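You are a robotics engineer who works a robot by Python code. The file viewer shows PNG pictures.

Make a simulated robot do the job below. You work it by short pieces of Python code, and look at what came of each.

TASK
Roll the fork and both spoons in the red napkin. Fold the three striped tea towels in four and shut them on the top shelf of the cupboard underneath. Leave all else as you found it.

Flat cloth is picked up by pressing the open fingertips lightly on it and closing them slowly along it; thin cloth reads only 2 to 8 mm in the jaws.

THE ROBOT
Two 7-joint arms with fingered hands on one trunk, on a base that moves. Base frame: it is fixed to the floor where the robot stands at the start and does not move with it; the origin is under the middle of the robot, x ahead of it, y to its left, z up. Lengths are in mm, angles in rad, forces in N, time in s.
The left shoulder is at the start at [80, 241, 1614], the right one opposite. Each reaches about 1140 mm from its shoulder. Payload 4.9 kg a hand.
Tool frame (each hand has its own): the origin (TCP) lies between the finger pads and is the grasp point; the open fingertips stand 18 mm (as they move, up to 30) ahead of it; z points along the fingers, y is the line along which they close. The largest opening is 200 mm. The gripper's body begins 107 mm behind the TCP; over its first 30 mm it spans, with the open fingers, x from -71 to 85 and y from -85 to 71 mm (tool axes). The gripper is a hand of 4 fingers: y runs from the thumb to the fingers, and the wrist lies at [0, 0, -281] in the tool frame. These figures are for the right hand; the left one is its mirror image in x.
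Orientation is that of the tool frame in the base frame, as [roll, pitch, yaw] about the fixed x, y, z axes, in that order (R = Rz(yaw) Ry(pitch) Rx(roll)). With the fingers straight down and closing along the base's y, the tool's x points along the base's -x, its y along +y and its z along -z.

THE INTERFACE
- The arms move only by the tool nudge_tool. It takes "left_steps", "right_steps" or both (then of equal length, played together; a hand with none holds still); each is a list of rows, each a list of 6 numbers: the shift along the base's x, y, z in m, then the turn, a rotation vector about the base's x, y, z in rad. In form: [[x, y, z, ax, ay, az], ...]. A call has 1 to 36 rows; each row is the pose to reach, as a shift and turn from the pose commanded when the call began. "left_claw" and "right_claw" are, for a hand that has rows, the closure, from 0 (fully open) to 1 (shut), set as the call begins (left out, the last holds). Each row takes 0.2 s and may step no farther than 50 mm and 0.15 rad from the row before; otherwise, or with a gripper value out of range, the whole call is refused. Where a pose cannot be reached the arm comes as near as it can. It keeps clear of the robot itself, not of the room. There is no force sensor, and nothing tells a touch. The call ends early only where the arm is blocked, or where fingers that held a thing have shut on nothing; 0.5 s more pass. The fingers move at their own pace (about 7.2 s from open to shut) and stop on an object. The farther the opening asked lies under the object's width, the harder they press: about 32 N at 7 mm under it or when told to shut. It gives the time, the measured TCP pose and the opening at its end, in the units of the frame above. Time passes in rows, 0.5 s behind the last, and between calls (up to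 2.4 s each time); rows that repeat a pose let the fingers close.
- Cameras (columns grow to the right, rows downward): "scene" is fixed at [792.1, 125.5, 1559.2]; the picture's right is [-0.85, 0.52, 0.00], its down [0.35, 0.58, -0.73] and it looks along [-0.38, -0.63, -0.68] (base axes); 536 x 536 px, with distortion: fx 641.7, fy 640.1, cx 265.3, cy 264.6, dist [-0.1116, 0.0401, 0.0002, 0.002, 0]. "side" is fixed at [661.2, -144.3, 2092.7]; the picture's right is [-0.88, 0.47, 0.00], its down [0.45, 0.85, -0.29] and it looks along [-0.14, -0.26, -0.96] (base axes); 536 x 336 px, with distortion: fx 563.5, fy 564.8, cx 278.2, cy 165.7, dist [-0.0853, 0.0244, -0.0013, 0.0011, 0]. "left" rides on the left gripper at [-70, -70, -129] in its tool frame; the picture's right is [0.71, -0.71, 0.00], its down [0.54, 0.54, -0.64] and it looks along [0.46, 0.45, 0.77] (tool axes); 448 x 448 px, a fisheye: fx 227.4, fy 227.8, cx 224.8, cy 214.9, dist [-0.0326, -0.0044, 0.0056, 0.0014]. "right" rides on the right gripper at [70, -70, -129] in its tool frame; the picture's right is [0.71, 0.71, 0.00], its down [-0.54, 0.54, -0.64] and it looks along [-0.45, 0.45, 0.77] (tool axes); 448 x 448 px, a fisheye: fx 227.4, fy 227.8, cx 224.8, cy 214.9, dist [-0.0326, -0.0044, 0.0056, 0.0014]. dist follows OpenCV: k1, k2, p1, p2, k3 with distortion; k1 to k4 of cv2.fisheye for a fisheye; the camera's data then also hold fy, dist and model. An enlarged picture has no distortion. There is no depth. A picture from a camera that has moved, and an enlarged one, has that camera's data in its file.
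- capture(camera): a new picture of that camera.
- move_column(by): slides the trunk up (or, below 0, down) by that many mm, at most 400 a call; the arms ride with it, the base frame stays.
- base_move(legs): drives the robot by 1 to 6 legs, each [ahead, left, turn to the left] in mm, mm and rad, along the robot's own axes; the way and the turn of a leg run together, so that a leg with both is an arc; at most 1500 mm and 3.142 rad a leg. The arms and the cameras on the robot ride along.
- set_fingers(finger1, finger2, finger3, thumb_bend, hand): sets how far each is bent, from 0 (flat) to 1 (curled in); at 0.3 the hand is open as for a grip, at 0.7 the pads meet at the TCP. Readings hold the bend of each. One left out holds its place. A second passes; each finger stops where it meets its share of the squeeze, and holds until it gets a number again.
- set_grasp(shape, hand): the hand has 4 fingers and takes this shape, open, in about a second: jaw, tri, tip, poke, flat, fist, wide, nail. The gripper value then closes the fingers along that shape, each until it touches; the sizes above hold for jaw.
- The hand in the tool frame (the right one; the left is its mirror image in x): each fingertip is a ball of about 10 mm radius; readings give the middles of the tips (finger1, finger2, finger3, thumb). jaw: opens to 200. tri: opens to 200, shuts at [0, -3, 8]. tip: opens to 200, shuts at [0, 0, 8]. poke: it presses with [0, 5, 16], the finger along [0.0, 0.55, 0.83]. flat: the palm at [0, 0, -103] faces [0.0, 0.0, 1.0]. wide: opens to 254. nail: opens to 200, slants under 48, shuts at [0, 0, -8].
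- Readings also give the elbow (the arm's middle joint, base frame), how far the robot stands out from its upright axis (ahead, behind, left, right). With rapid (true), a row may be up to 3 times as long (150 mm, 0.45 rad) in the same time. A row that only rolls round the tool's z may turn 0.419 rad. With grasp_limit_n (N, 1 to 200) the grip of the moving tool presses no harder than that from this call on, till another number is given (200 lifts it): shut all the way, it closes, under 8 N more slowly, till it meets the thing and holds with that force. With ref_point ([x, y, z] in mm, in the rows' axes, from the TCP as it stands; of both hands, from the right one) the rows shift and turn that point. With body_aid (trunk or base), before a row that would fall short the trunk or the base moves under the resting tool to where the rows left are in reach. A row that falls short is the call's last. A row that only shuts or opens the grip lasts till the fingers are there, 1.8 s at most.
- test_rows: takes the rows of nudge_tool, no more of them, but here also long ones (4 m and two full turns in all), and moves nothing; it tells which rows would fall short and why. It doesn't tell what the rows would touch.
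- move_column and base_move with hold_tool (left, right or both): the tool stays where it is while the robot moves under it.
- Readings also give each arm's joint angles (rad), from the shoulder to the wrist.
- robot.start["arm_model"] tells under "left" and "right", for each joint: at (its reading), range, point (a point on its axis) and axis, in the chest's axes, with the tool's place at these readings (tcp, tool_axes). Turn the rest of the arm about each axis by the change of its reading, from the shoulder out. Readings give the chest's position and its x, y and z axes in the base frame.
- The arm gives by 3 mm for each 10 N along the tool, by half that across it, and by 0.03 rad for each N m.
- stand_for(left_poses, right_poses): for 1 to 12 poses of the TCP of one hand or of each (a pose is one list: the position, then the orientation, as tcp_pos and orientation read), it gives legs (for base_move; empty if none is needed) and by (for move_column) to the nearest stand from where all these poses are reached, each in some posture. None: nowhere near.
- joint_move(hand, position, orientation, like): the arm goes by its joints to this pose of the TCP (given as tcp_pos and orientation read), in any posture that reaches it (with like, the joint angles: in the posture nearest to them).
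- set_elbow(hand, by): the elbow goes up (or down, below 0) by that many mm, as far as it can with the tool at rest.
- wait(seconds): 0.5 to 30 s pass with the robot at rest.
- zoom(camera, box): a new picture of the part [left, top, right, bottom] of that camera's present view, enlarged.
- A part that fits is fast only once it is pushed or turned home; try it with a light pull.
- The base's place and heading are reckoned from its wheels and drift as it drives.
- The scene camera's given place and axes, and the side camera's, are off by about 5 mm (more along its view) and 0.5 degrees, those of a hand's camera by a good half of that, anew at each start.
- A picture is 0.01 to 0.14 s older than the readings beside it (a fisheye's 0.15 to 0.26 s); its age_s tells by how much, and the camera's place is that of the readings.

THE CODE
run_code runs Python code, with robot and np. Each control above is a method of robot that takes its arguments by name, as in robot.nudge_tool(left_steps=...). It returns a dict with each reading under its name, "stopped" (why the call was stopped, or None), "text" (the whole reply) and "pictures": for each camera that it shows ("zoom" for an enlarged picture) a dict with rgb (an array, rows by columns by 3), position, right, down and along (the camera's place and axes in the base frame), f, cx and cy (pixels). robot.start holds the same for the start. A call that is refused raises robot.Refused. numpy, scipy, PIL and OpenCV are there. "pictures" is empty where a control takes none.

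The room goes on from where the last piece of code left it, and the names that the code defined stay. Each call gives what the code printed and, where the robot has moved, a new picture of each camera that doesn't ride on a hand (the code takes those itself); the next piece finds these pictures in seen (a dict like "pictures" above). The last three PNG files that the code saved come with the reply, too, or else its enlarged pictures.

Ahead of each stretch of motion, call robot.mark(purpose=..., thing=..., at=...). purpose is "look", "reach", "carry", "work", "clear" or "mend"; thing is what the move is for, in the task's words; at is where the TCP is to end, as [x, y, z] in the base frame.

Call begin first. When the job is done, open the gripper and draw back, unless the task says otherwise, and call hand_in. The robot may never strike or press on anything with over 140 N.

Request:
begin()

```text
The code runs in /workdir/runs/start0.
t: 0.0
left_tcp_pos: [491.4, -78.7, 1032.5]
left_orientation: [3.14, 0.0, 3.142]
left_gripper_width: 199.9
left_shape: jaw
left_bend: [0.3, 0.3, 0.3, 0.3]
left_fingertips: [[-110.3, -0.9, 7.6], [0.4, 109.8, 8.1], [110.3, 0.3, 8.0], [0.1, -110.0, 8.6]]
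left_joint angles: [-1.66, 1.051, 1.845, 1.81, -0.997, -1.459, 1.316]
left_elbow: [85.0, -144.0, 1382.0]
right_tcp_pos: [429.8, -525.1, 1141.8]
right_orientation: [-3.142, 0.0, -3.14]
right_gripper_width: 199.9
right_shape: jaw
right_bend: [0.3, 0.3, 0.3, 0.3]
right_fingertips: [[108.7, -0.5, 8.8], [0.0, 108.9, 8.0], [-108.8, -0.4, 8.3], [0.0, -110.4, 7.7]]
right_joint angles: [-1.309, -0.937, 1.457, 2.149, 0.969, -1.82, -1.299]
right_elbow: [27.0, -597.0, 1346.0]
trunk travel left (down, up): [-632.0, 208.0]
robot x, y, heading: [-3.2, -0.6, 0.0]
stands out: [610.0, 300.0, 330.0, 690.0]
chest position: [3.4, -5.6, 1614.2]
chest axes: [[1.0, 0.0001, -0.0021], [0.0, 1.0, 0.0035], [0.0021, -0.0035, 1.0]]
at 0 s; pictures: scene, side
```

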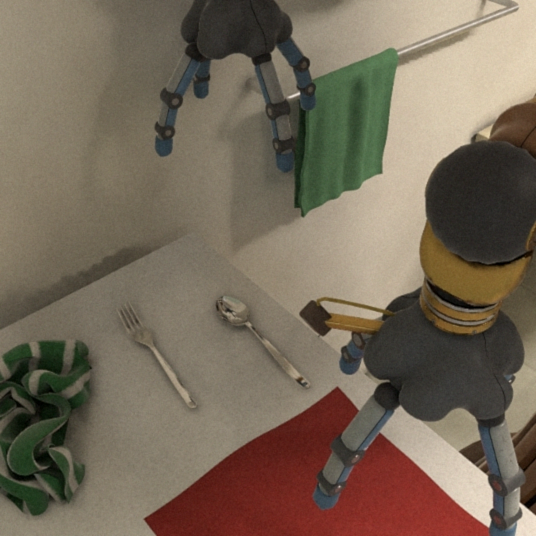

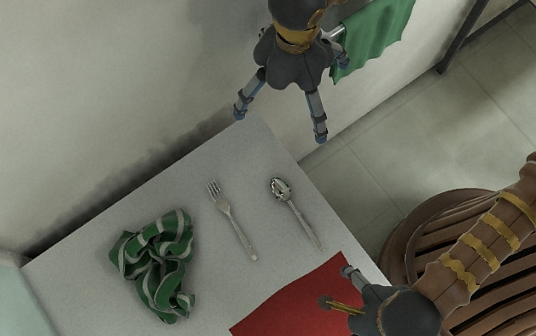

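```python
import numpy as np, cv2
from PIL import Image
print(robot.start.keys())
print(robot.start['text'] if 'text' in robot.start else '')
print(robot.start['arm_model'])
for c in ['left','right']:
    r=robot.capture(camera=c)
    p=r['pictures'][c]
    print({k:v for k,v in p.items() if k!='rgb'})
    Image.fromarray(p['rgb']).resize((896,896),Image.LANCZOS).save(f'{c}.png')
for c in ['scene','side']:
    p=robot.start['pictures'][c]
    print({k:v for k,v in p.items() if k!='rgb'})
```

```text
dict_keys(['stopped', 'text', 't', 'left_tcp_pos', 'left_orientation', 'left_gripper_width', 'left_shape', 'left_bend', 'left_fingertips', 'left_joint angles', 'left_elbow', 'right_tcp_pos', 'right_orientation', 'right_gripper_width', 'right_shape', 'right_bend', 'right_fingertips', 'right_joint angles', 'right_elbow', 'trunk travel left (down, up)', 'robot x, y, heading', 'stands out', 'chest position', 'chest axes', 'pictures', 'arm_model'])
t: 0.0
left_tcp_pos: [491.4, -78.7, 1032.5]
left_orientation: [3.14, 0.0, 3.142]
left_gripper_width: 199.9
left_shape: jaw
left_bend: [0.3, 0.3, 0.3, 0.3]
left_fingertips: [[-110.3, -0.9, 7.6], [0.4, 109.8, 8.1], [110.3, 0.3, 8.0], [0.1, -110.0, 8.6]]
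left_joint angles: [-1.66, 1.051, 1.845, 1.81, -0.997, -1.459, 1.316]
left_elbow: [85.0, -144.0, 1382.0]
right_tcp_pos: [429.8, -525.1, 1141.8]
right_orientation: [-3.142, 0.0, -3.14]
right_gripper_width: 199.9
right_shape: jaw
right_bend: [0.3, 0.3, 0.3, 0.3]
right_fingertips: [[108.7, -0.5, 8.8], [0.0, 108.9, 8.0], [-108.8, -0.4, 8.3], [0.0, -110.4, 7.7]]
right_joint angles: [-1.309, -0.937, 1.457, 2.149, 0.969, -1.82, -1.299]
right_elbow: [27.0, -597.0, 1346.0]
trunk travel left (down, up): [-632.0, 208.0]
robot x, y, heading: [-3.2, -0.6, 0.0]
stands out: [610.0, 300.0, 330.0, 690.0]
chest position: [3.4, -5.6, 1614.2]
chest axes: [[1.0, 0.0001, -0.0021], [0.0, 1.0, 0.0035], [0.0021, -0.0035, 1.0]]
{'left': {'at': [-1.66051, 1.05086, 1.84446, 1.80973, -0.99588, -1.45979, 1.31598], 'range': [[-1.8675, 1.8675], [-1.15192, 2.16421], [-2.56563, 2.56563], [0.03491, 2.56563], [-2.86234, 2.86234], [-2.00713, 2.00713], [-3.00197, 3.00197]], 'point': [[76.4, 247.0, 109.8], [76.6, 246.6, -0.5], [66.3, 130.4, -66.8], [82.5, -138.8, -231.1], [216.0, -140.1, -267.7], [486.1, -69.9, -298.3], [486.3, -70.3, -368.3]], 'axis': [[-0.0021, 0.0035, 1.0], [-0.996, 0.0896, -0.0024], [0.0767, 0.8661, 0.494], [0.2245, -0.4977, 0.8378], [-0.962, -0.2503, 0.1091], [0.2525, -0.9676, 0.0066], [-0.0034, 0.0059, 1.0]], 'slides': [False, False, False, False, False, False, False], 'tcp': [487.0, -71.5, -579.0], 'tool_axes': [[-1.0, -0.0004, -0.0034], [-0.0004, 1.0, -0.0059], [0.0034, -0.0059, -1.0]]}, 'right': {'at': [-1.30882, -0.93794, 1.45787, 2.14798, 0.96866, -1.81951, -1.29818], 'range': [[-1.8675, 1.8675], [-1.15192, 2.16421], [-2.56563, 2.56563], [0.03491, 2.56563], [-2.86234, 2.86234], [-2.00713, 2.00713], [-3.00197, 3.00197]], 'point': [[76.4, -234.9, 111.4], [76.6, -235.3, 1.1], [48.8, -340.1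, -77.9], [24.2, -592.5, -266.0], [162.2, -589.1, -255.7], [423.9, -515.0, -186.2], [424.1, -515.5, -256.2]], 'axis': [[0.0021, -0.0035, -1.0], [0.9659, -0.259, 0.0029], [-0.2076, -0.7809, -0.5891], [-0.0451, -0.594, 0.8032], [0.9322, 0.2641, 0.2476], [0.2705, -0.9627, 0.0084], [0.0037, -0.0077, -1.0]], 'slides': [False, False, False, False, False, False, False], 'tcp': [424.9, -517.1, -466.9], 'tool_axes': [[-1.0, -0.0014, -0.0037], [-0.0014, 1.0, -0.0077], [0.0037, -0.0077, -1.0]]}}
{'position': array([ 560.5, -148.3, 1160.1]), 'right': array([-7.068e-01, -7.074e-01,  5.000e-04]), 'down': array([-0.5417,  0.5417,  0.6429]), 'along': array([-0.4551,  0.4541, -0.766 ]), 'f': 227.4, 'cx': 224.8, 'cy': 214.9, 'fy': 227.8, 'dist': array([-0.0326, -0.0044,  0.0056,  0.0014]), 'model': 'fisheye', 'age_s': 0.213}
{'position': array([ 359.8, -594.5, 1269.9]), 'right': array([-0.7081,  0.7061, -0.0019]), 'down': array([0.5407, 0.5439, 0.6417]), 'along': array([ 0.4542,  0.4533, -0.767 ]), 'f': 227.4, 'cx': 224.8, 'cy': 214.9, 'fy': 227.8, 'dist': array([-0.0326, -0.0044,  0.0056,  0.0014]), 'model': 'fisheye', 'age_s': 0.21}
{'position': array([ 792.1,  125.5, 1559.2]), 'right': array([-0.853 ,  0.5219,  0.    ]), 'down': array([ 0.3548,  0.5798, -0.7335]), 'along': array([-0.3828, -0.6256, -0.6797]), 'f': 641.7, 'cx': 265.3, 'cy': 264.6, 'fy': 640.1, 'dist': array([-0.1116,  0.0401,  0.0002,  0.002 ,  0.    ]), 'model': 'radial', 'age_s': 0.055}
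{'position': array([ 661.2, -144.3, 2092.7]), 'right': array([-0.8831,  0.4693,  0.    ]), 'down': array([ 0.4491,  0.8451, -0.29  ]), 'along': array([-0.1361, -0.2561, -0.957 ]), 'f': 563.5, 'cx': 278.2, 'cy': 165.7, 'fy': 564.8, 'dist': array([-0.0853,  0.0244, -0.0013,  0.0011,  0.    ]), 'model': 'radial', 'age_s': 0.03}
at 0 s; pictures: left.png, right.png
```

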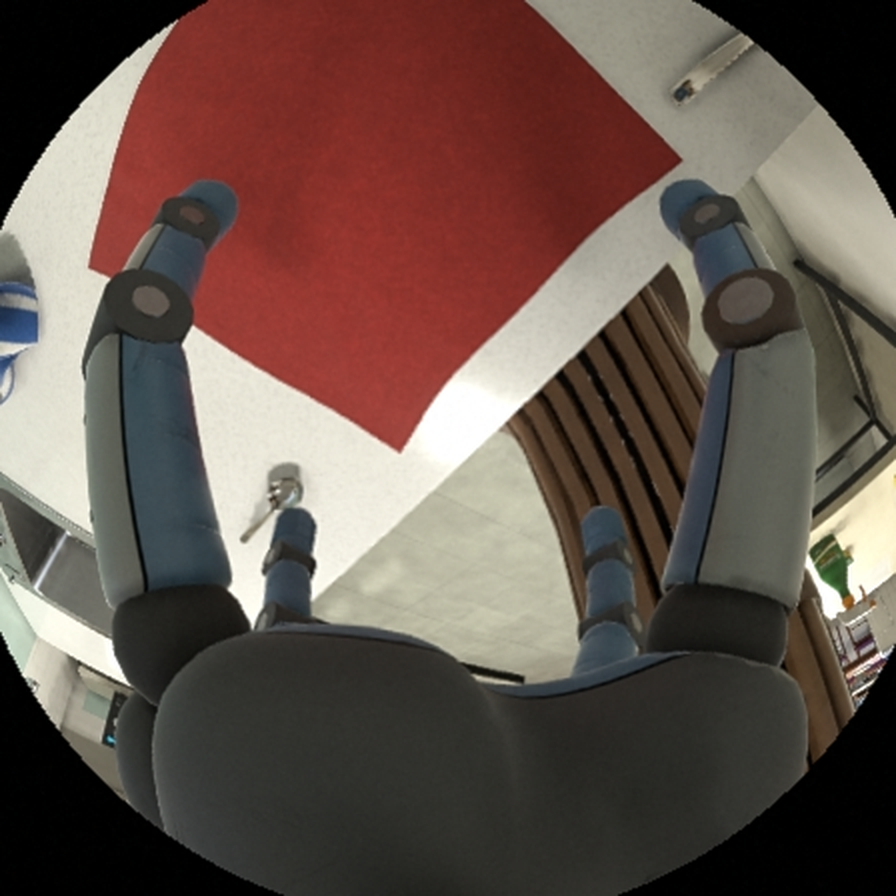

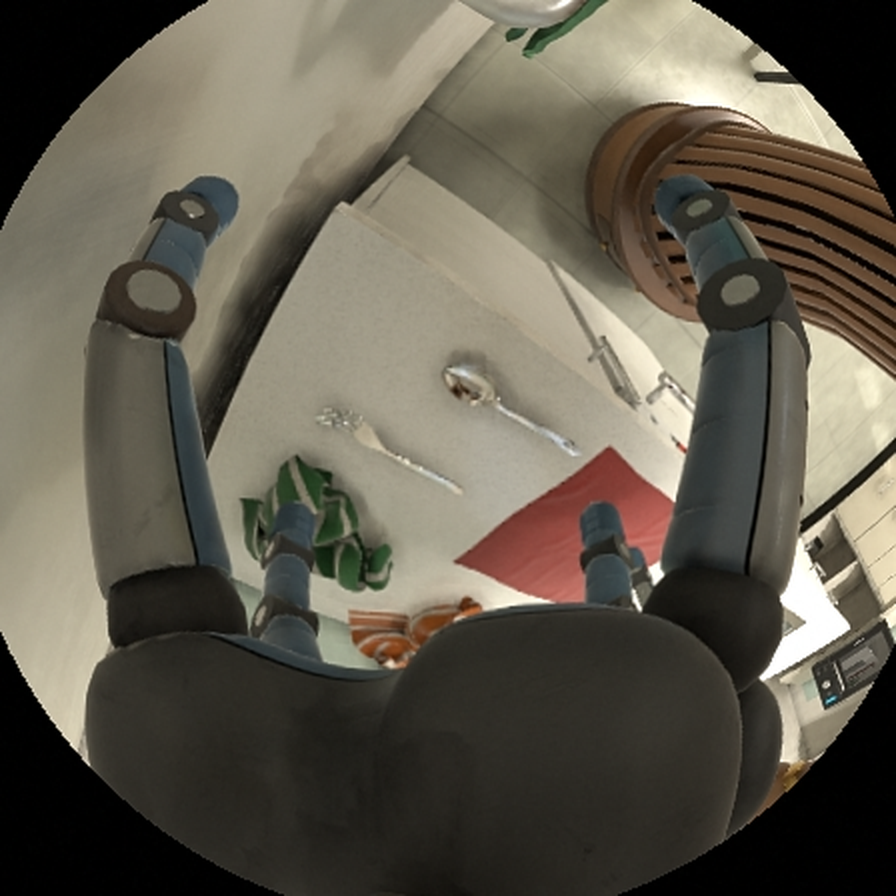

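```python
lib = r'''
import numpy as np, cv2
from PIL import Image, ImageDraw
from scipy.spatial.transform import Rotation as Rot
def KD(p):
    K=np.array([[p['f'],0,p['cx']],[0,p.get('fy',p['f']),p['cy']],[0,0,1.]])
    return K,np.array(p.get('dist',np.zeros(5)),float)
def Rc(p): return np.array([p['right'],p['down'],p['along']])
def proj(p,X):
    X=np.asarray(X,float); sh=X.shape[:-1]
    c=(X.reshape(-1,3)-p['position'])@Rc(p).T
    K,D=KD(p)
    if p.get('model')=='fisheye':
        r=np.hypot(c[:,0],c[:,1])+1e-9; th=np.arctan2(r,c[:,2])
        td=th*(1+D[0]*th**2+D[1]*th**4+D[2]*th**6+D[3]*th**8)
        u=K[0,0]*td*c[:,0]/r+K[0,2]; v=K[1,1]*td*c[:,1]/r+K[1,2]
        bad=th>1.35
    else:
        z=np.maximum(c[:,2],1e-6); x=c[:,0]/z;y=c[:,1]/z; r2=x*x+y*y
        bad=(c[:,2]<=0)|(r2>1.0)
        r2=np.minimum(r2,4)
        k=1+D[0]*r2+D[1]*r2**2+D[4]*r2**3
        xd=x*k+2*D[2]*x*y+D[3]*(r2+2*x*x); yd=y*k+D[2]*(r2+2*y*y)+2*D[3]*x*y
        u=K[0,0]*xd+K[0,2]; v=K[1,1]*yd+K[1,2]
    u=np.where(bad,-1e4,u); v=np.where(bad,-1e4,v)
    return np.stack([u,v],-1).reshape(sh+(2,))
def ray(p,uv):
    K,D=KD(p); uv=np.asarray(uv,float).reshape(-1,2)
    if p.get('model')=='fisheye':
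        x=(uv[:,0]-K[0,2])/K[0,0]; y=(uv[:,1]-K[1,2])/K[1,1]; td=np.hypot(x,y)+1e-12; th=td.copy()
        for i in range(12):
            f=th*(1+D[0]*th**2+D[1]*th**4+D[2]*th**6+D[3]*th**8)-td
            df=1+3*D[0]*th**2+5*D[1]*th**4+7*D[2]*th**6+9*D[3]*th**8
            th-=f/df
        c=np.stack([np.sin(th)*x/td,np.sin(th)*y/td,np.cos(th)],-1)
    else:
        n=cv2.undistortPoints(uv.reshape(-1,1,2),K,D).reshape(-1,2)
        c=np.c_[n,np.ones(len(n))]; c/=np.linalg.norm(c,axis=1,keepdims=True)
    return c@Rc(p)
def onplane(p,uv,val,ax=2):
    d=ray(p,uv); t=(val-p['position'][ax])/d[:,ax]
    return np.squeeze(p['position']+d*t[:,None])
def tri(*obs):
    A=np.zeros((3,3));b=np.zeros(3);L=[]
    for p,uv in obs:
        d=ray(p,uv)[0];M=np.eye(3)-np.outer(d,d);A+=M;b+=M@p['position'];L.append((M,p['position']))
    X=np.linalg.solve(A,b)
    return X.round(1),[round(float(np.linalg.norm(M@(X-o))),1) for M,o in L]
def warp(p,P):
    uv=proj(p,P).astype(np.float32)
    return cv2.remap(p['rgb'],uv[...,0],uv[...,1],cv2.INTER_CUBIC,borderValue=(0,0,0))
def ortho(p,z,xr,yr,s=1.0,grid=50,raw=False):
    # top view: up=+x, left=+y
    xs=np.arange(xr[1],xr[0],-1/s); ys=np.arange(yr[1],yr[0],-1/s)
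    Y,X=np.meshgrid(ys,xs)
    im=warp(p,np.stack([X,Y,np.full_like(X,z)],-1))
    if raw: return im
    return gridon(im,xr,yr,s,grid)
def gridon(im,xr,yr,s,grid):
    im=im.copy(); ov=im.copy()
    gx=range(int(np.ceil(xr[0]/grid))*grid,int(xr[1])+1,grid); gy=range(int(np.ceil(yr[0]/grid))*grid,int(yr[1])+1,grid)
    for x in gx: cv2.line(ov,(0,int(round((xr[1]-x)*s))),(im.shape[1],int(round((xr[1]-x)*s))),(0,255,255),1)
    for y in gy: cv2.line(ov,(int(round((yr[1]-y)*s)),0),(int(round((yr[1]-y)*s)),im.shape[0]),(0,255,255),1)
    im=cv2.addWeighted(ov,.25,im,.75,0)
    for x in gx: cv2.putText(im,str(x),(2,int((xr[1]-x)*s)-2),0,.4,(255,255,0),1,cv2.LINE_AA)
    for y in gy: cv2.putText(im,str(y),(int((yr[1]-y)*s)+2,12),0,.4,(255,255,0),1,cv2.LINE_AA)
    return im
def orthoX(p,x,yr,zr,s=1.0,grid=50):
    zs=np.arange(zr[1],zr[0],-1/s); ys=np.arange(yr[1],yr[0],-1/s)
    Y,Z=np.meshgrid(ys,zs)
    return gridon(warp(p,np.stack([np.full_like(Y,x),Y,Z],-1)),zr,yr,s,grid)
def save(im,n): Image.fromarray(im).save(n+'.png')
def big(p,n,k=2):
    im=p['rgb']; Image.fromarray(im).resize((im.shape[1]*k,im.shape[0]*k),Image.LANCZOS).save(n+'.png')
'''
open('lib.py','w').write(lib); exec(lib)
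def cap(c): return robot.capture(camera=c)['pictures'][c]
P0={c:cap(c) for c in ['scene','side','left','right']}
print('napkin corner',tri((P0['scene'],(338,387)),(P0['side'],(340,250)),(P0['left'],(341,79.5)),(P0['right'],(305,222.5))))
print('napkin corner2',tri((P0['scene'],(144,519)),(P0['side'],(229,329)),(P0['right'],(227,280.5))))
print('counter corner',tri((P0['scene'],(190,234)),(P0['side'],(255,112)),(P0['right'],(170,101))))
print('fork end',tri((P0['scene'],(194,407)),(P0['side'],(255,260)),(P0['right'],(231,246))))
z=robot.zoom(camera='right',box=[224,60,400,236])['pictures']['zoom']; print(z['rgb'].shape,{k:v for k,v in z.items() if k!='rgb'}); save(z['rgb'],'z')
```

```text
napkin corner (array([ 462.8, -236.7,  906.8]), [1.8, 1.6, 3.3, 0.3])
napkin corner2 (array([ 743.4, -202.3,  906.5]), [0.4, 0.7, 0.3])
counter corner (array([ 478. , -609.8,  890.2]), [6.4, 4.9, 3.3])
fork end (array([ 632. , -302.2,  907.6]), [0.3, 0.5, 0.4])
(448, 448, 3) {'position': array([ 359.8, -594.5, 1269.9]), 'right': array([-0.7081,  0.7061, -0.0019]), 'down': array([0.5407, 0.5439, 0.6417]), 'along': array([ 0.4542,  0.4533, -0.767 ]), 'f': 332.6, 'cx': 1.2, 'cy': 400.8, 'age_s': 0.21}
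at 0 s; pictures: z.png
```

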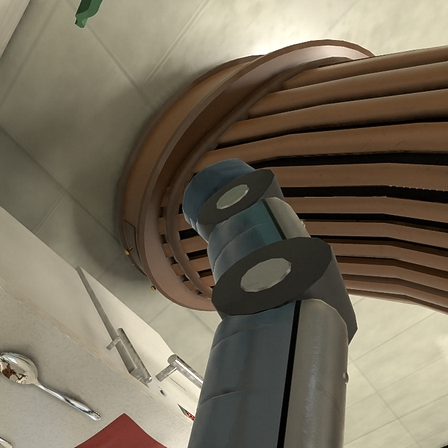

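```python
ZT=905
xr=(300,1200);yr=(-750,750)
for c in ['side','left','right']:
    save(ortho(P0[c],ZT,xr,yr,0.8,100),'o_'+c)
```

```text
at 0 s; pictures: o_side.png, o_left.png, o_right.png
```

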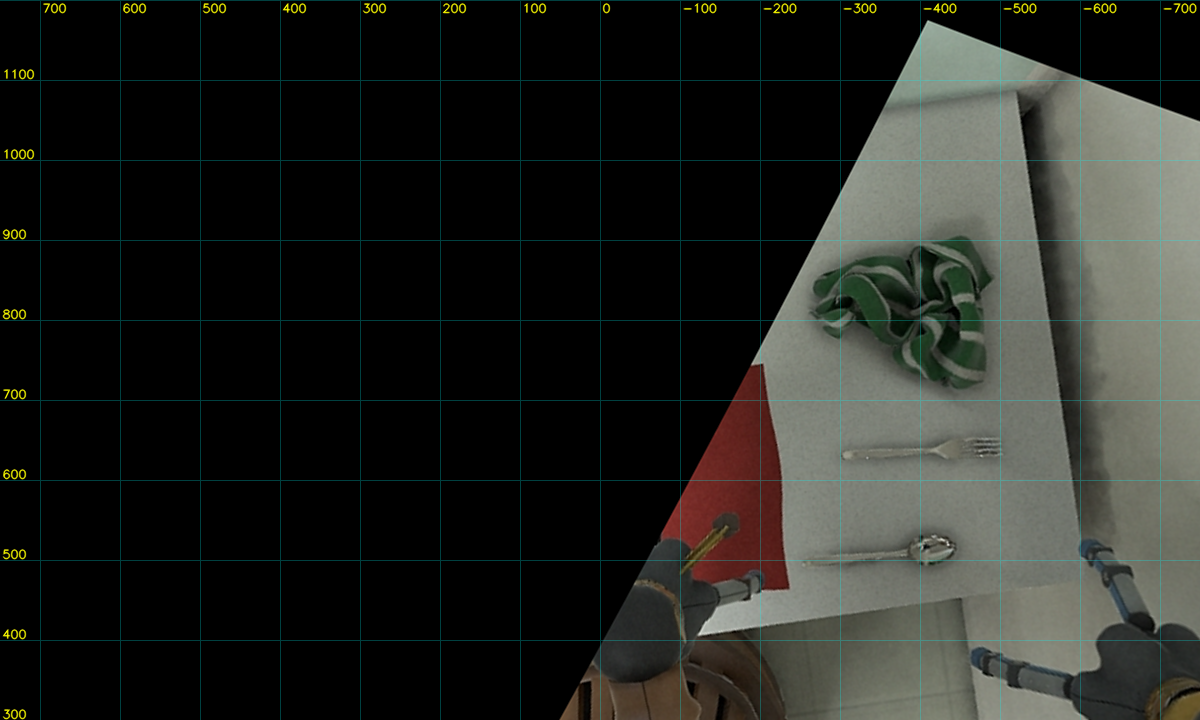

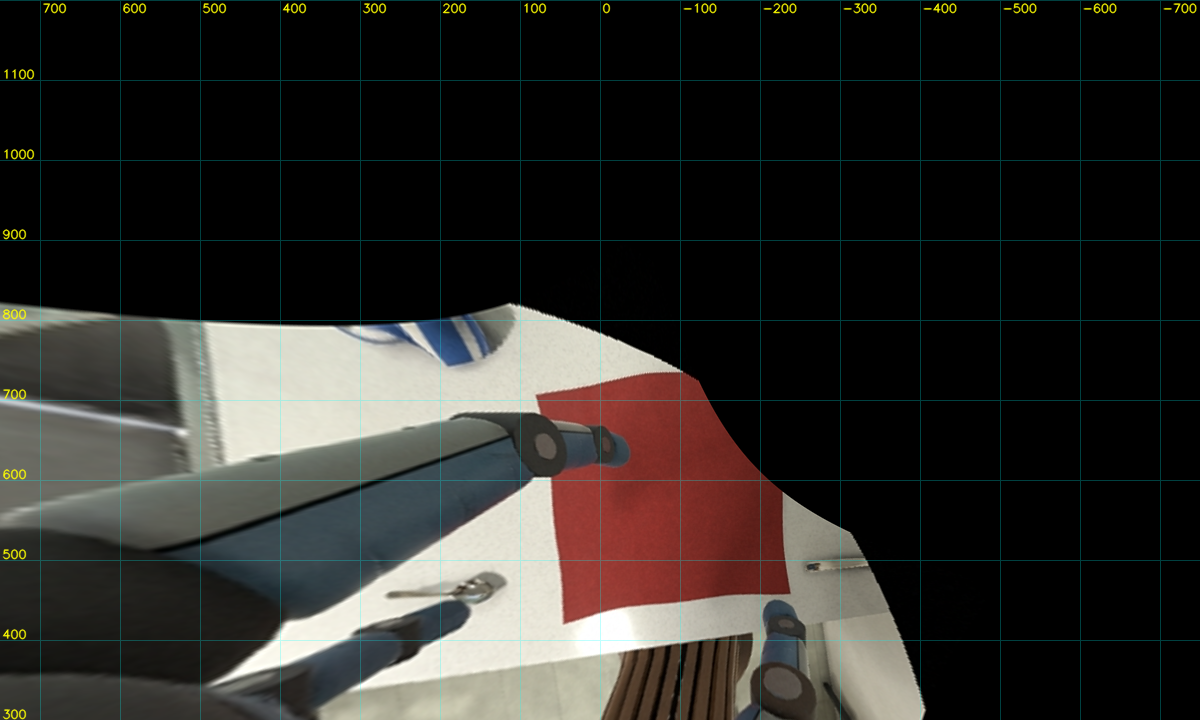

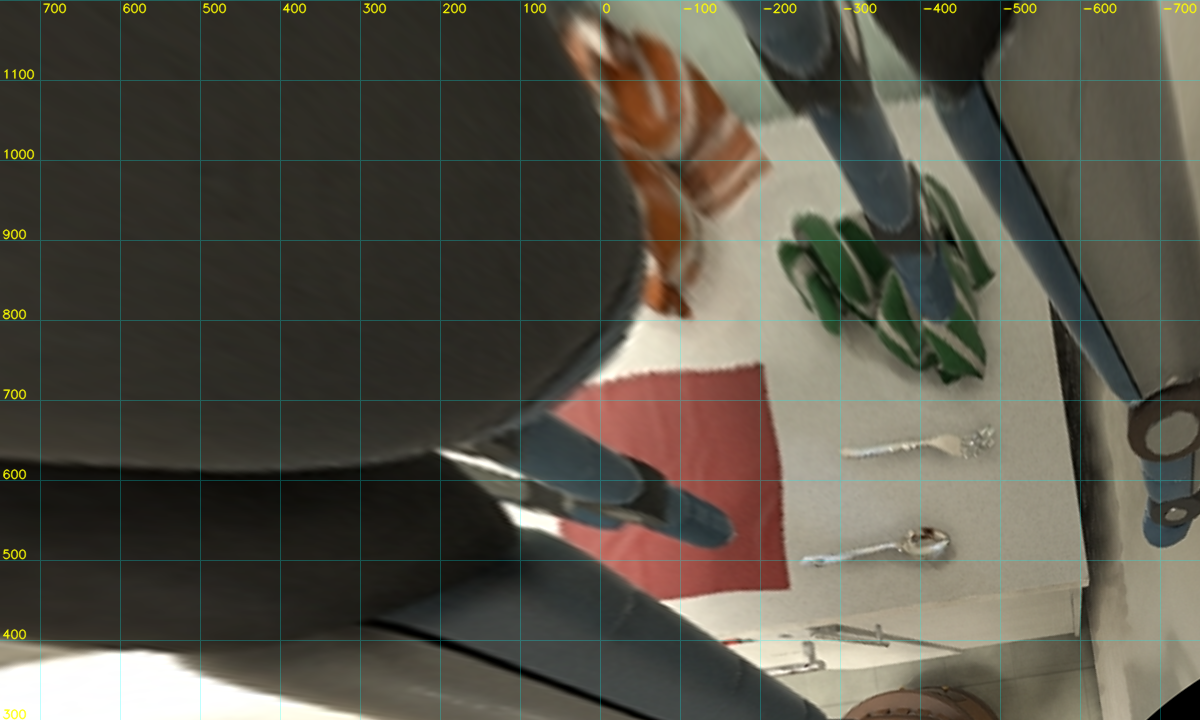

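```python
def zm(c,box,n):
    z=robot.zoom(camera=c,box=box)['pictures']['zoom']; big(z,n,2); return z
z1=zm('side',[90,185,230,325],'z1')
z2=zm('scene',[100,270,330,500],'z2')
z3=zm('right',[260,120,370,230],'z3')
```

```text
at 0 s; pictures: z1.png, z2.png, z3.png
```

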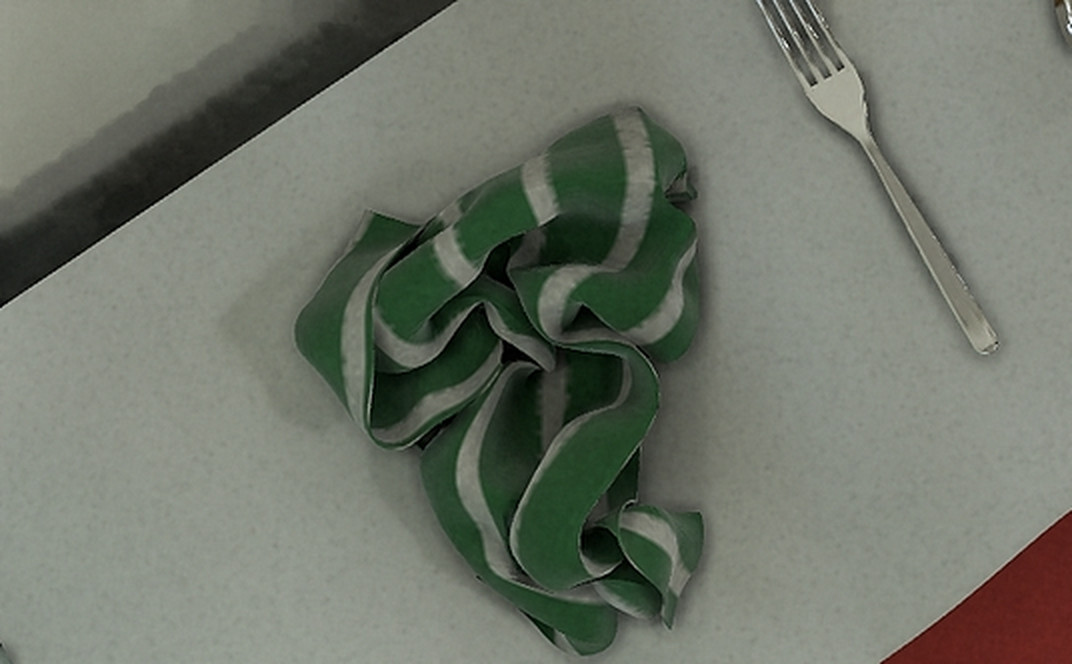

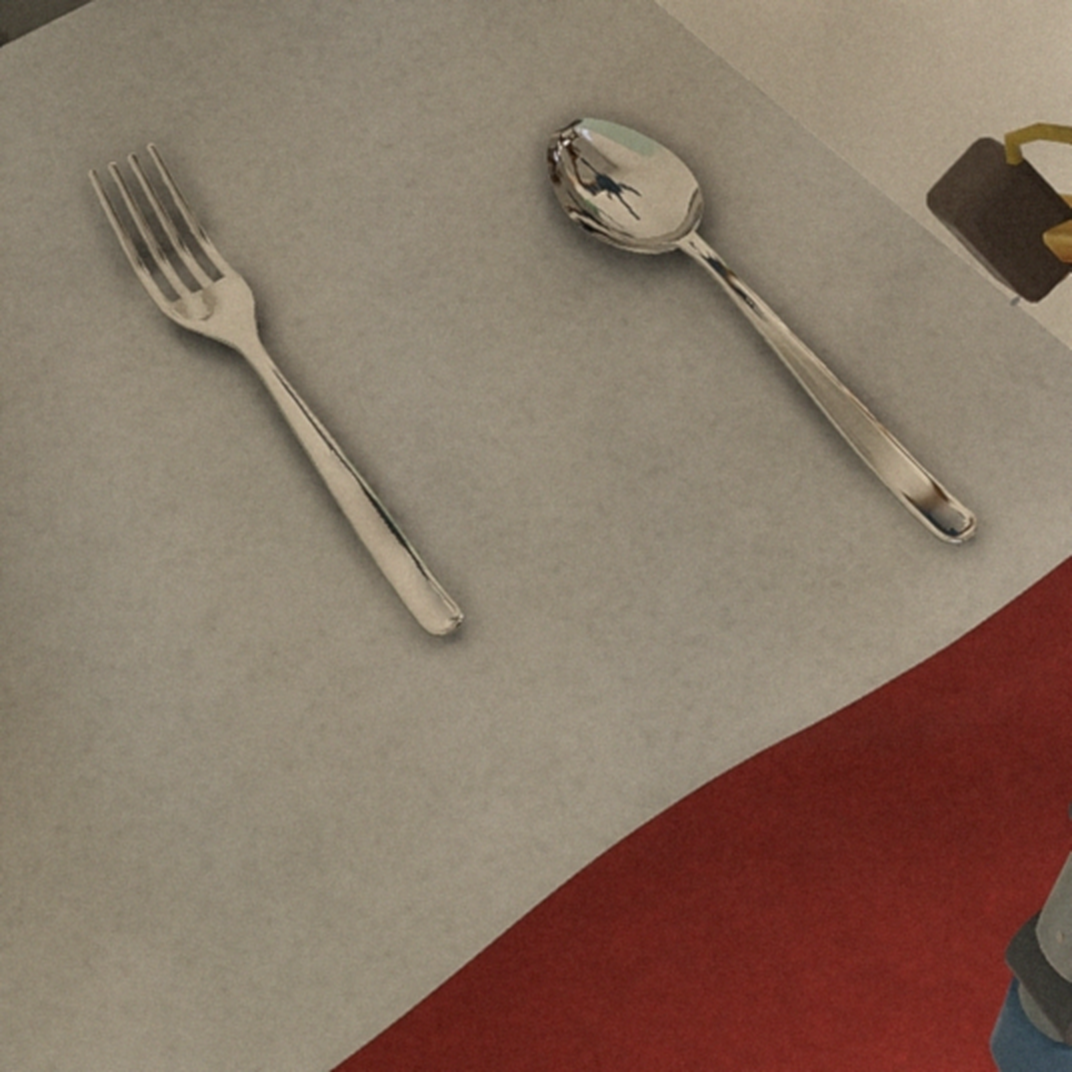

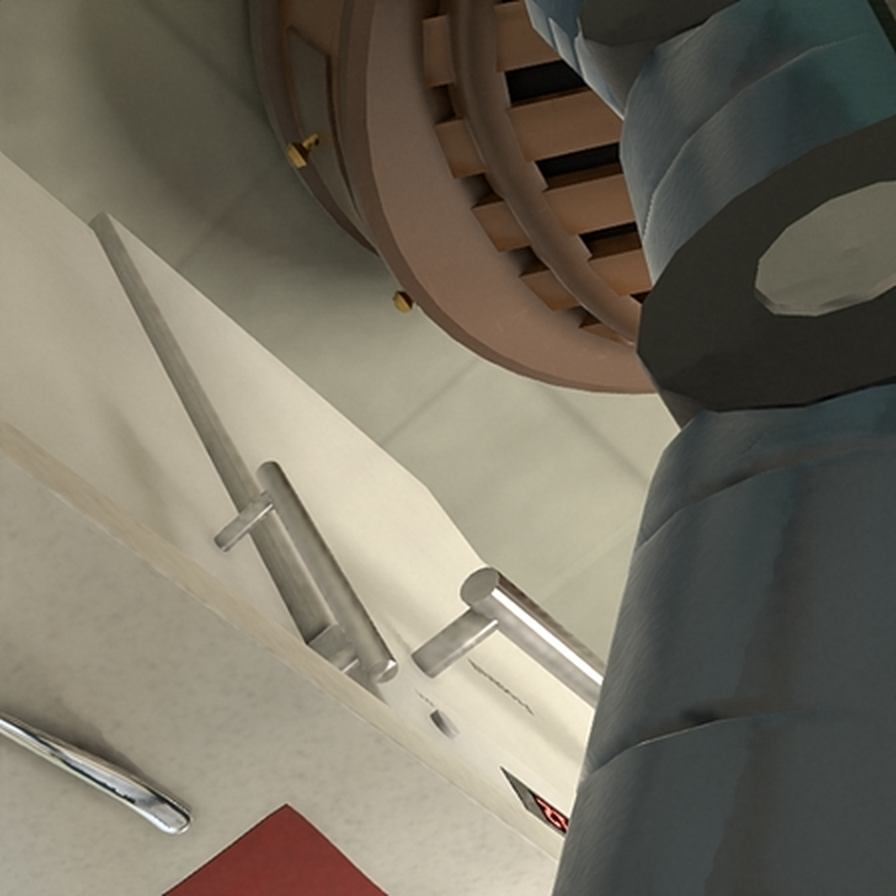

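```python
print('floor/wall side',onplane(P0['side'],[(298,162),(432,69)],0))
print('floor/wall right',onplane(P0['right'],[(212,52),(243,18)],0))
print('rail towel bottom corner',tri((P0['scene'],(303,215)),(P0['side'],(334,84))))
print('rail towel bottom corner2',tri((P0['scene'],(383,172)),(P0['side'],(402,38))))
lib2=r'''
AM=robot.start['arm_model']
def fk(hand,q,chest=None,axes=None):
    m=AM[hand]; T=np.eye(4); pts=[];axs=[]
    for i in range(7):
        p=np.array(m['point'][i]);a=np.array(m['axis'][i]);a=a/np.linalg.norm(a)
        pts.append(T[:3,:3]@p+T[:3,3]);axs.append(T[:3,:3]@a)
        R=Rot.from_rotvec(a*(q[i]-m['at'][i])).as_matrix()
        A=np.eye(4);A[:3,:3]=R;A[:3,3]=p-R@p;T=T@A
    tcp=T[:3,:3]@np.array(m['tcp'])+T[:3,3];Rt=T[:3,:3]@np.array(m['tool_axes']).T
    pts=np.array(pts);axs=np.array(axs)
    if chest is not None:
        C=np.array(axes).T
        return C@tcp+chest,C@Rt,pts@C.T+chest,axs@C.T
    return tcp,Rt,pts,axs
'''
exec(lib2)
S=robot.start
for h in ['left','right']:
    t,R,pts,axs=fk(h,S[h+'_joint angles'],np.array(S['chest position']),S['chest axes']);print(t.round(1),R.round(3),pts.round())
    t,R,pts,axs=fk(h,np.zeros(7));print('zero',t.round(1),R.round(2),pts.round(),axs.round(2))
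zs=robot.zoom(camera='side',box=[190,150,340,290])['pictures']['zoom']
save(ortho(zs,908,(460,680),(-530,-220),3.5,20),'o1')
save(ortho(z2,908,(460,680),(-530,-220),3.5,20),'o2')
```

```text
floor/wall side [[ 288.56224621 -681.43244699    0.        ]
 [-391.62744416 -773.64609997    0.        ]]
floor/wall right [[ 380.03677452 -672.00942847    0.        ]
 [ 121.67050402 -705.12774048    0.        ]]
rail towel bottom corner (array([ 274. , -591.9,  860.7]), [1.6, 1.6])
rail towel bottom corner2 (array([  64. , -623.9,  858.1]), [4.2, 4.2])
[ 489.3  -74.3 1033.8] [[-1.    -0.001  0.001]
 [-0.001  1.    -0.001]
 [-0.001 -0.001 -1.   ]] [[  80.  241. 1725.]
 [  80.  241. 1614.]
 [  70.  125. 1548.]
 [  86. -144. 1382.]
 [ 219. -145. 1346.]
 [ 489.  -74. 1315.]
 [ 489.  -74. 1245.]]
zero [   79.1   242.6 -1141.3] [[ 0.  1.  0.]
 [ 1. -0. -0.]
 [-0.  0. -1.]] [[  76.  247.  110.]
 [  77.  247.   -0.]
 [  77.  246. -135.]
 [ 119.  245. -448.]
 [  78.  245. -580.]
 [  78.  244. -861.]
 [  79.  243. -931.]] [[-0.  0.  1.]
 [-0. -1.  0.]
 [-0.  0.  1.]
 [-0. -1.  0.]
 [-0.  0.  1.]
 [-0. -1.  0.]
 [-0.  0.  1.]]
[ 427.2 -519.9 1144.4] [[-1.    -0.004  0.001]
 [-0.004  1.    -0.003]
 [-0.001 -0.003 -1.   ]] [[  80. -241. 1725.]
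 [  80. -241. 1614.]
 [  52. -345. 1535.]
 [  27. -597. 1346.]
 [ 165. -593. 1356.]
 [ 427. -519. 1425.]
 [ 427. -519. 1355.]]
zero [   78.8  -239.2 -1139.6] [[ 0.  1.  0.]
 [ 1. -0. -0.]
 [-0.  0. -1.]] [[  76. -235.  111.]
 [  77. -235.    1.]
 [  77. -236. -133.]
 [ 119. -237. -446.]
 [  78. -237. -578.]
 [  78. -238. -859.]
 [  78. -238. -929.]] [[ 0. -0. -1.]
 [-0. -1.  0.]
 [ 0. -0. -1.]
 [-0. -1.  0.]
 [ 0. -0. -1.]
 [-0. -1.  0.]
 [ 0. -0. -1.]]
at 0 s; pictures: o1.png, o2.png
```

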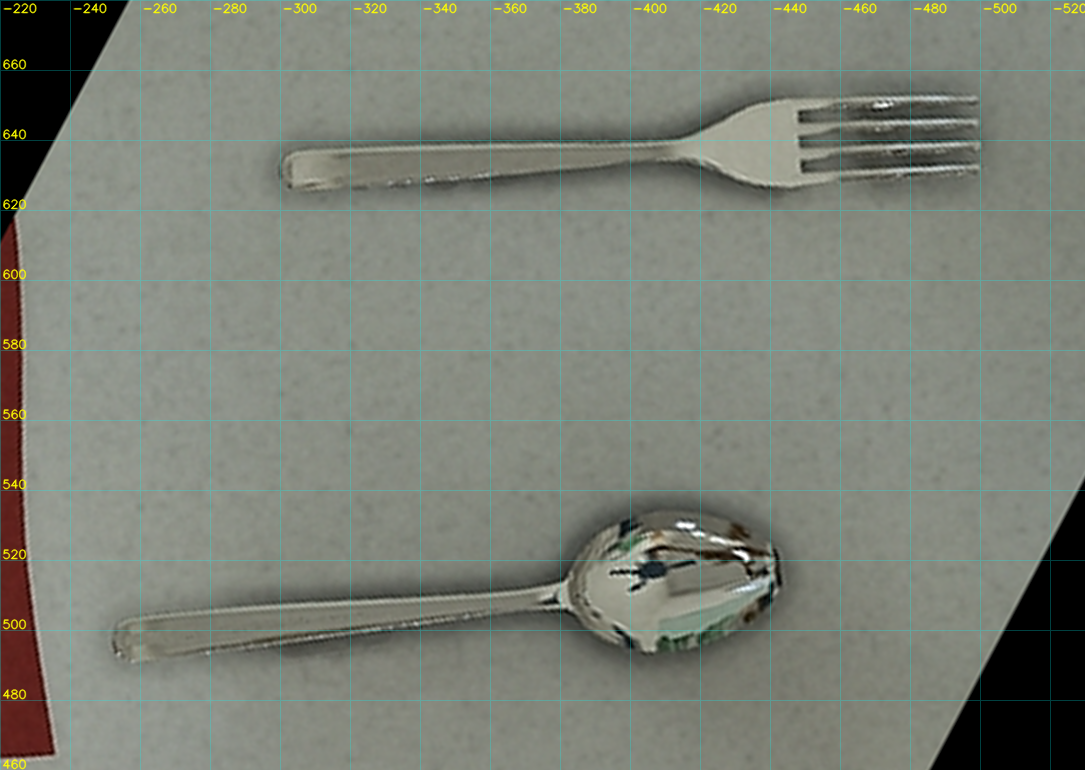

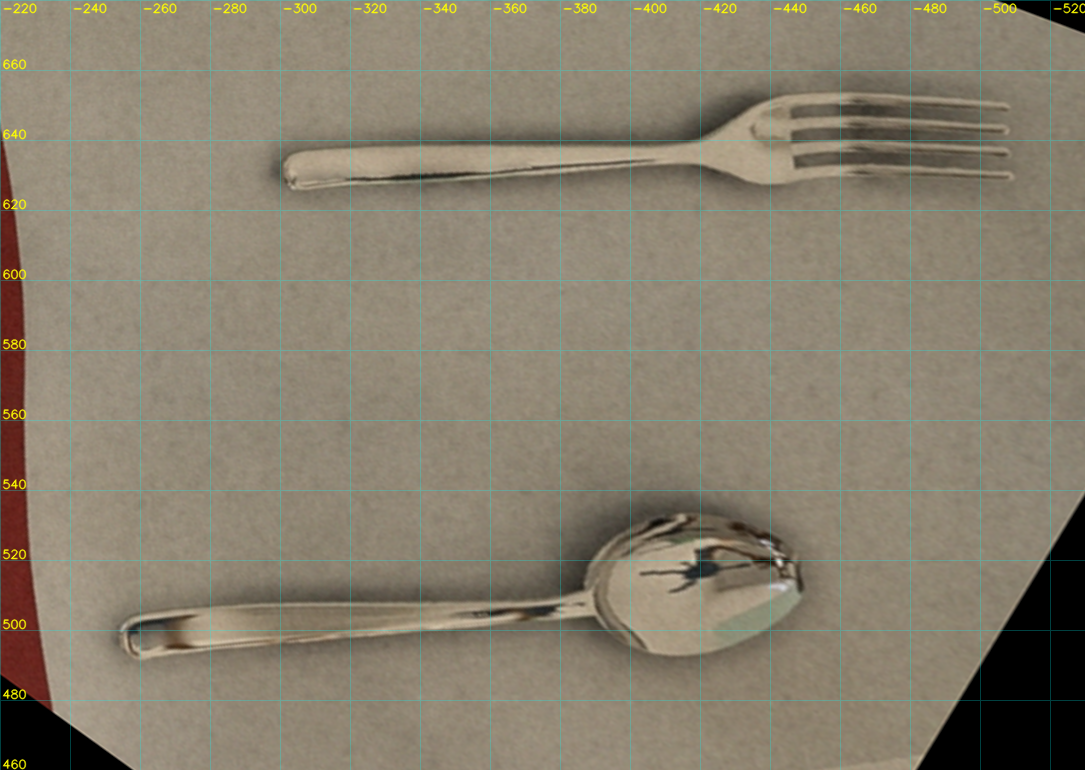

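```python
lib3=r'''
from scipy.spatial.transform import Slerp
TH=np.radians(8.0)
U=np.array([np.cos(TH),np.sin(TH),0]);V=np.array([-np.sin(TH),np.cos(TH),0]);Z=np.array([0,0,1.])
def Rdown(ang):
    # fingers down, tool y at angle ang (deg) from base x
    a=np.radians(ang);y=np.array([np.cos(a),np.sin(a),0]);z=np.array([0,0,-1.]);return np.c_[np.cross(y,z),y,z]
def rv(axis,deg): 
    axis=np.asarray(axis,float);return Rot.from_rotvec(axis/np.linalg.norm(axis)*np.radians(deg)).as_matrix()
def eul(R): return Rot.from_matrix(R).as_euler('xyz').tolist()
def meas(h,r=None):
    r=r or LAST[0];return np.array(r[h+'_tcp_pos']),Rot.from_euler('xyz',r[h+'_orientation']).as_matrix()
def sync(*hs):
    for h in hs or ('left','right'): CMD[h]=meas(h)
def rep(r,full=False):
    LAST[0]=r
    s='t=%.1f stopped=%s'%(r['t'],r['stopped'])
    for h in ('left','right'):
        p,R=meas(h,r);e=p-CMD[h][0];ea=np.degrees(Rot.from_matrix(R@CMD[h][1].T).magnitude())
        s+='\n %s %s err %s %.1fdeg w=%.1f elbow %s q %s'%(h[0],p.round(1).tolist(),e.round(1).tolist(),ea,r[h+'_gripper_width'],r[h+'_elbow'],np.round(r[h+'_joint angles'],2).tolist())
        if full: s+='\n    tips %s bend %s'%(r[h+'_fingertips'],r[h+'_bend'])
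    print(s);return r
def dense(h,wps,step,astep,rnd):
    P=[CMD[h][0]];Rs=[CMD[h][1]]
    for w in wps:
        if isinstance(w,tuple) and len(w)==2: P.append(np.array(w[0],float));Rs.append(w[1])
        else: P.append(np.array(w,float));Rs.append(Rs[-1])
    cost=[0]
    for i in range(1,len(P)):
        cost.append(cost[-1]+max(np.linalg.norm(P[i]-P[i-1])/step,Rot.from_matrix(Rs[i]@Rs[i-1].T).magnitude()/astep,1e-4))
    return np.array(cost),np.array(P),Rot.from_matrix(Rs)
def plan(left=None,right=None,step=40,astep=.12,n=None,ease=True,hold=0,rnd=0):
    D={h:dense(h,w,step,astep,rnd) for h,w in (('left',left),('right',right)) if w is not None}
    tot=max(d[0][-1] for d in D.values())
    N=n or max(1,int(np.ceil(tot+(1.5 if ease and tot>2 else 0))))
    w=np.ones(N)
    if ease and N>=4: w[0]=.5;w[-1]=.3;w[-2]=.7
    s=np.cumsum(w)/w.sum();out={}
    for h,(c,P,Rs) in D.items():
        t=np.clip(s*c[-1],0,c[-1]);pp=np.stack([np.interp(t,c,P[:,k]) for k in range(3)],1)
        for _ in range(rnd):
            q=np.vstack([P[0],pp]);pp[:-1]=.25*q[:-2]+.5*q[1:-1]+.25*q[2:]
        RR=Slerp(c,Rs)(t).as_matrix()
        out[h]=[(pp[i],RR[i]) for i in range(N)]+[(pp[-1],RR[-1])]*hold
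    return out
def torows(h,poses):
    p0,R0=CMD[h]
    return [[float(x) for x in np.r_[(p-p0)/1000,Rot.from_matrix(R@R0.T).as_rotvec()]] for p,R in poses]
def play(pl,lw=None,rw=None,full=False,**kw):
    N=len(next(iter(pl.values())));i=0
    while i<N:
        k=min(36,N-i)
        # keep each call's total turn under pi
        for h in pl:
            for j in range(k):
                if Rot.from_matrix(pl[h][i+j][1]@CMD[h][1].T).magnitude()>2.95: k=j;break
        a={h+'_steps':torows(h,pl[h][i:i+k]) for h in pl}
        if i==0:
            if lw is not None: a['left_claw']=float(np.clip(1-lw/200,0,1))
            if rw is not None: a['right_claw']=float(np.clip(1-rw/200,0,1))
        r=robot.nudge_tool(**a,**kw)
        for h in pl: CMD[h]=pl[h][i+k-1]
        i+=k
        if r['stopped']:
            print(r['text'][:600]);rep(r,full);sync(*pl.keys());return r
    return rep(r,full)
def go(left=None,right=None,lw=None,rw=None,step=40,astep=.12,n=None,ease=True,hold=0,rnd=0,full=False,**kw):
    return play(plan(left,right,step,astep,n,ease,hold,rnd),lw,rw,full,**kw)
def test(left=None,right=None,step=45,astep=.14,n=None):
    pl=plan(left,right,step,astep,n,False)
    N=len(next(iter(pl.values())))
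    if N>36: pl=plan(left,right,step,astep,36,False)
    r=robot.test_rows(**{h+'_steps':torows(h,pl[h]) for h in pl});print(r['text'][:900]);return r
def mark(p,t,at): robot.mark(purpose=p,thing=t,at=[float(round(x,1)) for x in at])
def cap(c): return robot.capture(camera=c)['pictures'][c]
def zoomat(c,X,half,p=None):
    p=p or cap(c);u,v=proj(p,np.array(X,float));H,W=p['rgb'].shape[:2]
    u=np.clip(u,half,W-half);v=np.clip(v,half,H-half)
    return robot.zoom(camera=c,box=[int(u-half),int(v-half),int(u+half),int(v+half)])['pictures']['zoom']
'''
exec(lib3)
LAST=[robot.start];CMD={};sync()
CMD['left']=(CMD['left'][0],Rdown(90));CMD['right']=(CMD['right'][0],Rdown(90))
pl=[([440,150,1170],Rdown(8))];pr=[([507.5,-360,1000],Rdown(6.3))]
test(pl,pr)
mark('reach','spoon',[507.5,-360,1000])
rep(robot.set_grasp(shape='nail',hand='right'),True)
rep(robot.set_grasp(shape='nail',hand='left'),True)
go(pl,pr,lw=20,rw=20,step=28,full=True)
L=cap('left');Rr=cap('right');big(L,'left');big(Rr,'right')
save(ortho(L,ZT,(300,1150),(-300,700),1.0,100),'o1')
```

```text
every row is in reach
left fingertips at the last pose, as now bent (base frame): [[454.0, 42.0, 1163.0], [548.0, 166.0, 1163.0], [424.0, 260.0, 1163.0], [330.0, 136.0, 1163.0]]
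right fingertips at the last pose, as now bent (base frame): [[494.0, -250.0, 993.0], [615.0, -347.0, 993.0], [518.0, -467.0, 993.0], [397.0, -371.0, 993.0]]
t=0.9 stopped=None
 l [491.5, -78.9, 1032.9] err [0.1, -0.2, 0.4] 0.1deg w=199.9 elbow [86.0, -144.0, 1383.0] q [-1.66, 1.05, 1.84, 1.81, -1.0, -1.46, 1.32]
    tips [[-110.3, -0.9, 7.6], [0.4, 109.8, 8.1], [110.3, 0.3, 8.0], [0.1, -110.0, 8.6]] bend [0.3, 0.3, 0.3, 0.3]
 r [429.3, -525.3, 1141.6] err [-0.5, -0.2, -0.2] 0.1deg w=199.9 elbow [27.0, -597.0, 1346.0] q [-1.31, -0.94, 1.46, 2.15, 0.97, -1.82, -1.3]
    tips [[144.5, -0.4, -11.7], [0.0, 108.9, 8.0], [-143.6, 0.1, -12.0], [0.0, -110.4, 7.7]] bend [0.0, 0.3, 0.0, 0.3]
t=1.8 stopped=None
 l [491.5, -78.9, 1032.9] err [0.1, -0.2, 0.4] 0.1deg w=199.9 elbow [86.0, -144.0, 1383.0] q [-1.66, 1.05, 1.84, 1.81, -1.0, -1.46, 1.32]
    tips [[-145.1, 0.2, -12.8], [0.4, 109.8, 8.1], [143.6, 0.2, -11.9], [0.1, -110.0, 8.6]] bend [0.0, 0.3, 0.0, 0.3]
 r [429.2, -525.3, 1141.5] err [-0.6, -0.2, -0.3] 0.1deg w=199.5 elbow [27.0, -597.0, 1346.0] q [-1.31, -0.94, 1.46, 2.15, 0.97, -1.82, -1.3]
    tips [[145.2, 0.0, -13.1], [0.0, 108.9, 8.0], [-146.5, 0.0, -12.7], [0.0, -110.4, 7.7]] bend [0.0, 0.3, 0.0, 0.3]
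t=5.8 stopped=None
 l [438.4, 151.4, 1170.2] err [-1.6, 1.4, 0.2] 0.2deg w=19.3 elbow [159.0, -152.0, 1412.0] q [-1.47, 1.13, 1.84, 2.37, -1.08, -1.71, -0.78]
    tips [[-146.5, 0.7, -13.0], [-0.2, 19.1, -7.9], [144.5, -0.2, -13.0], [0.3, -19.4, -7.2]] bend [0.0, 0.72, 0.0, 0.61]
 r [506.5, -358.2, 1001.5] err [-1.0, 1.8, 1.5] 0.2deg w=19.5 elbow [106.0, -459.0, 1222.0] q [-1.5, -0.52, 1.36, 1.96, 0.52, -1.8, 0.19]
    tips [[145.2, 0.0, -13.1], [0.0, 19.3, -8.1], [-146.5, 0.0, -12.7], [0.1, -20.1, -7.7]] bend [0.0, 0.72, 0.0, 0.61]
at 6 s; pictures: scene, side, left.png, right.png, o1.png
```

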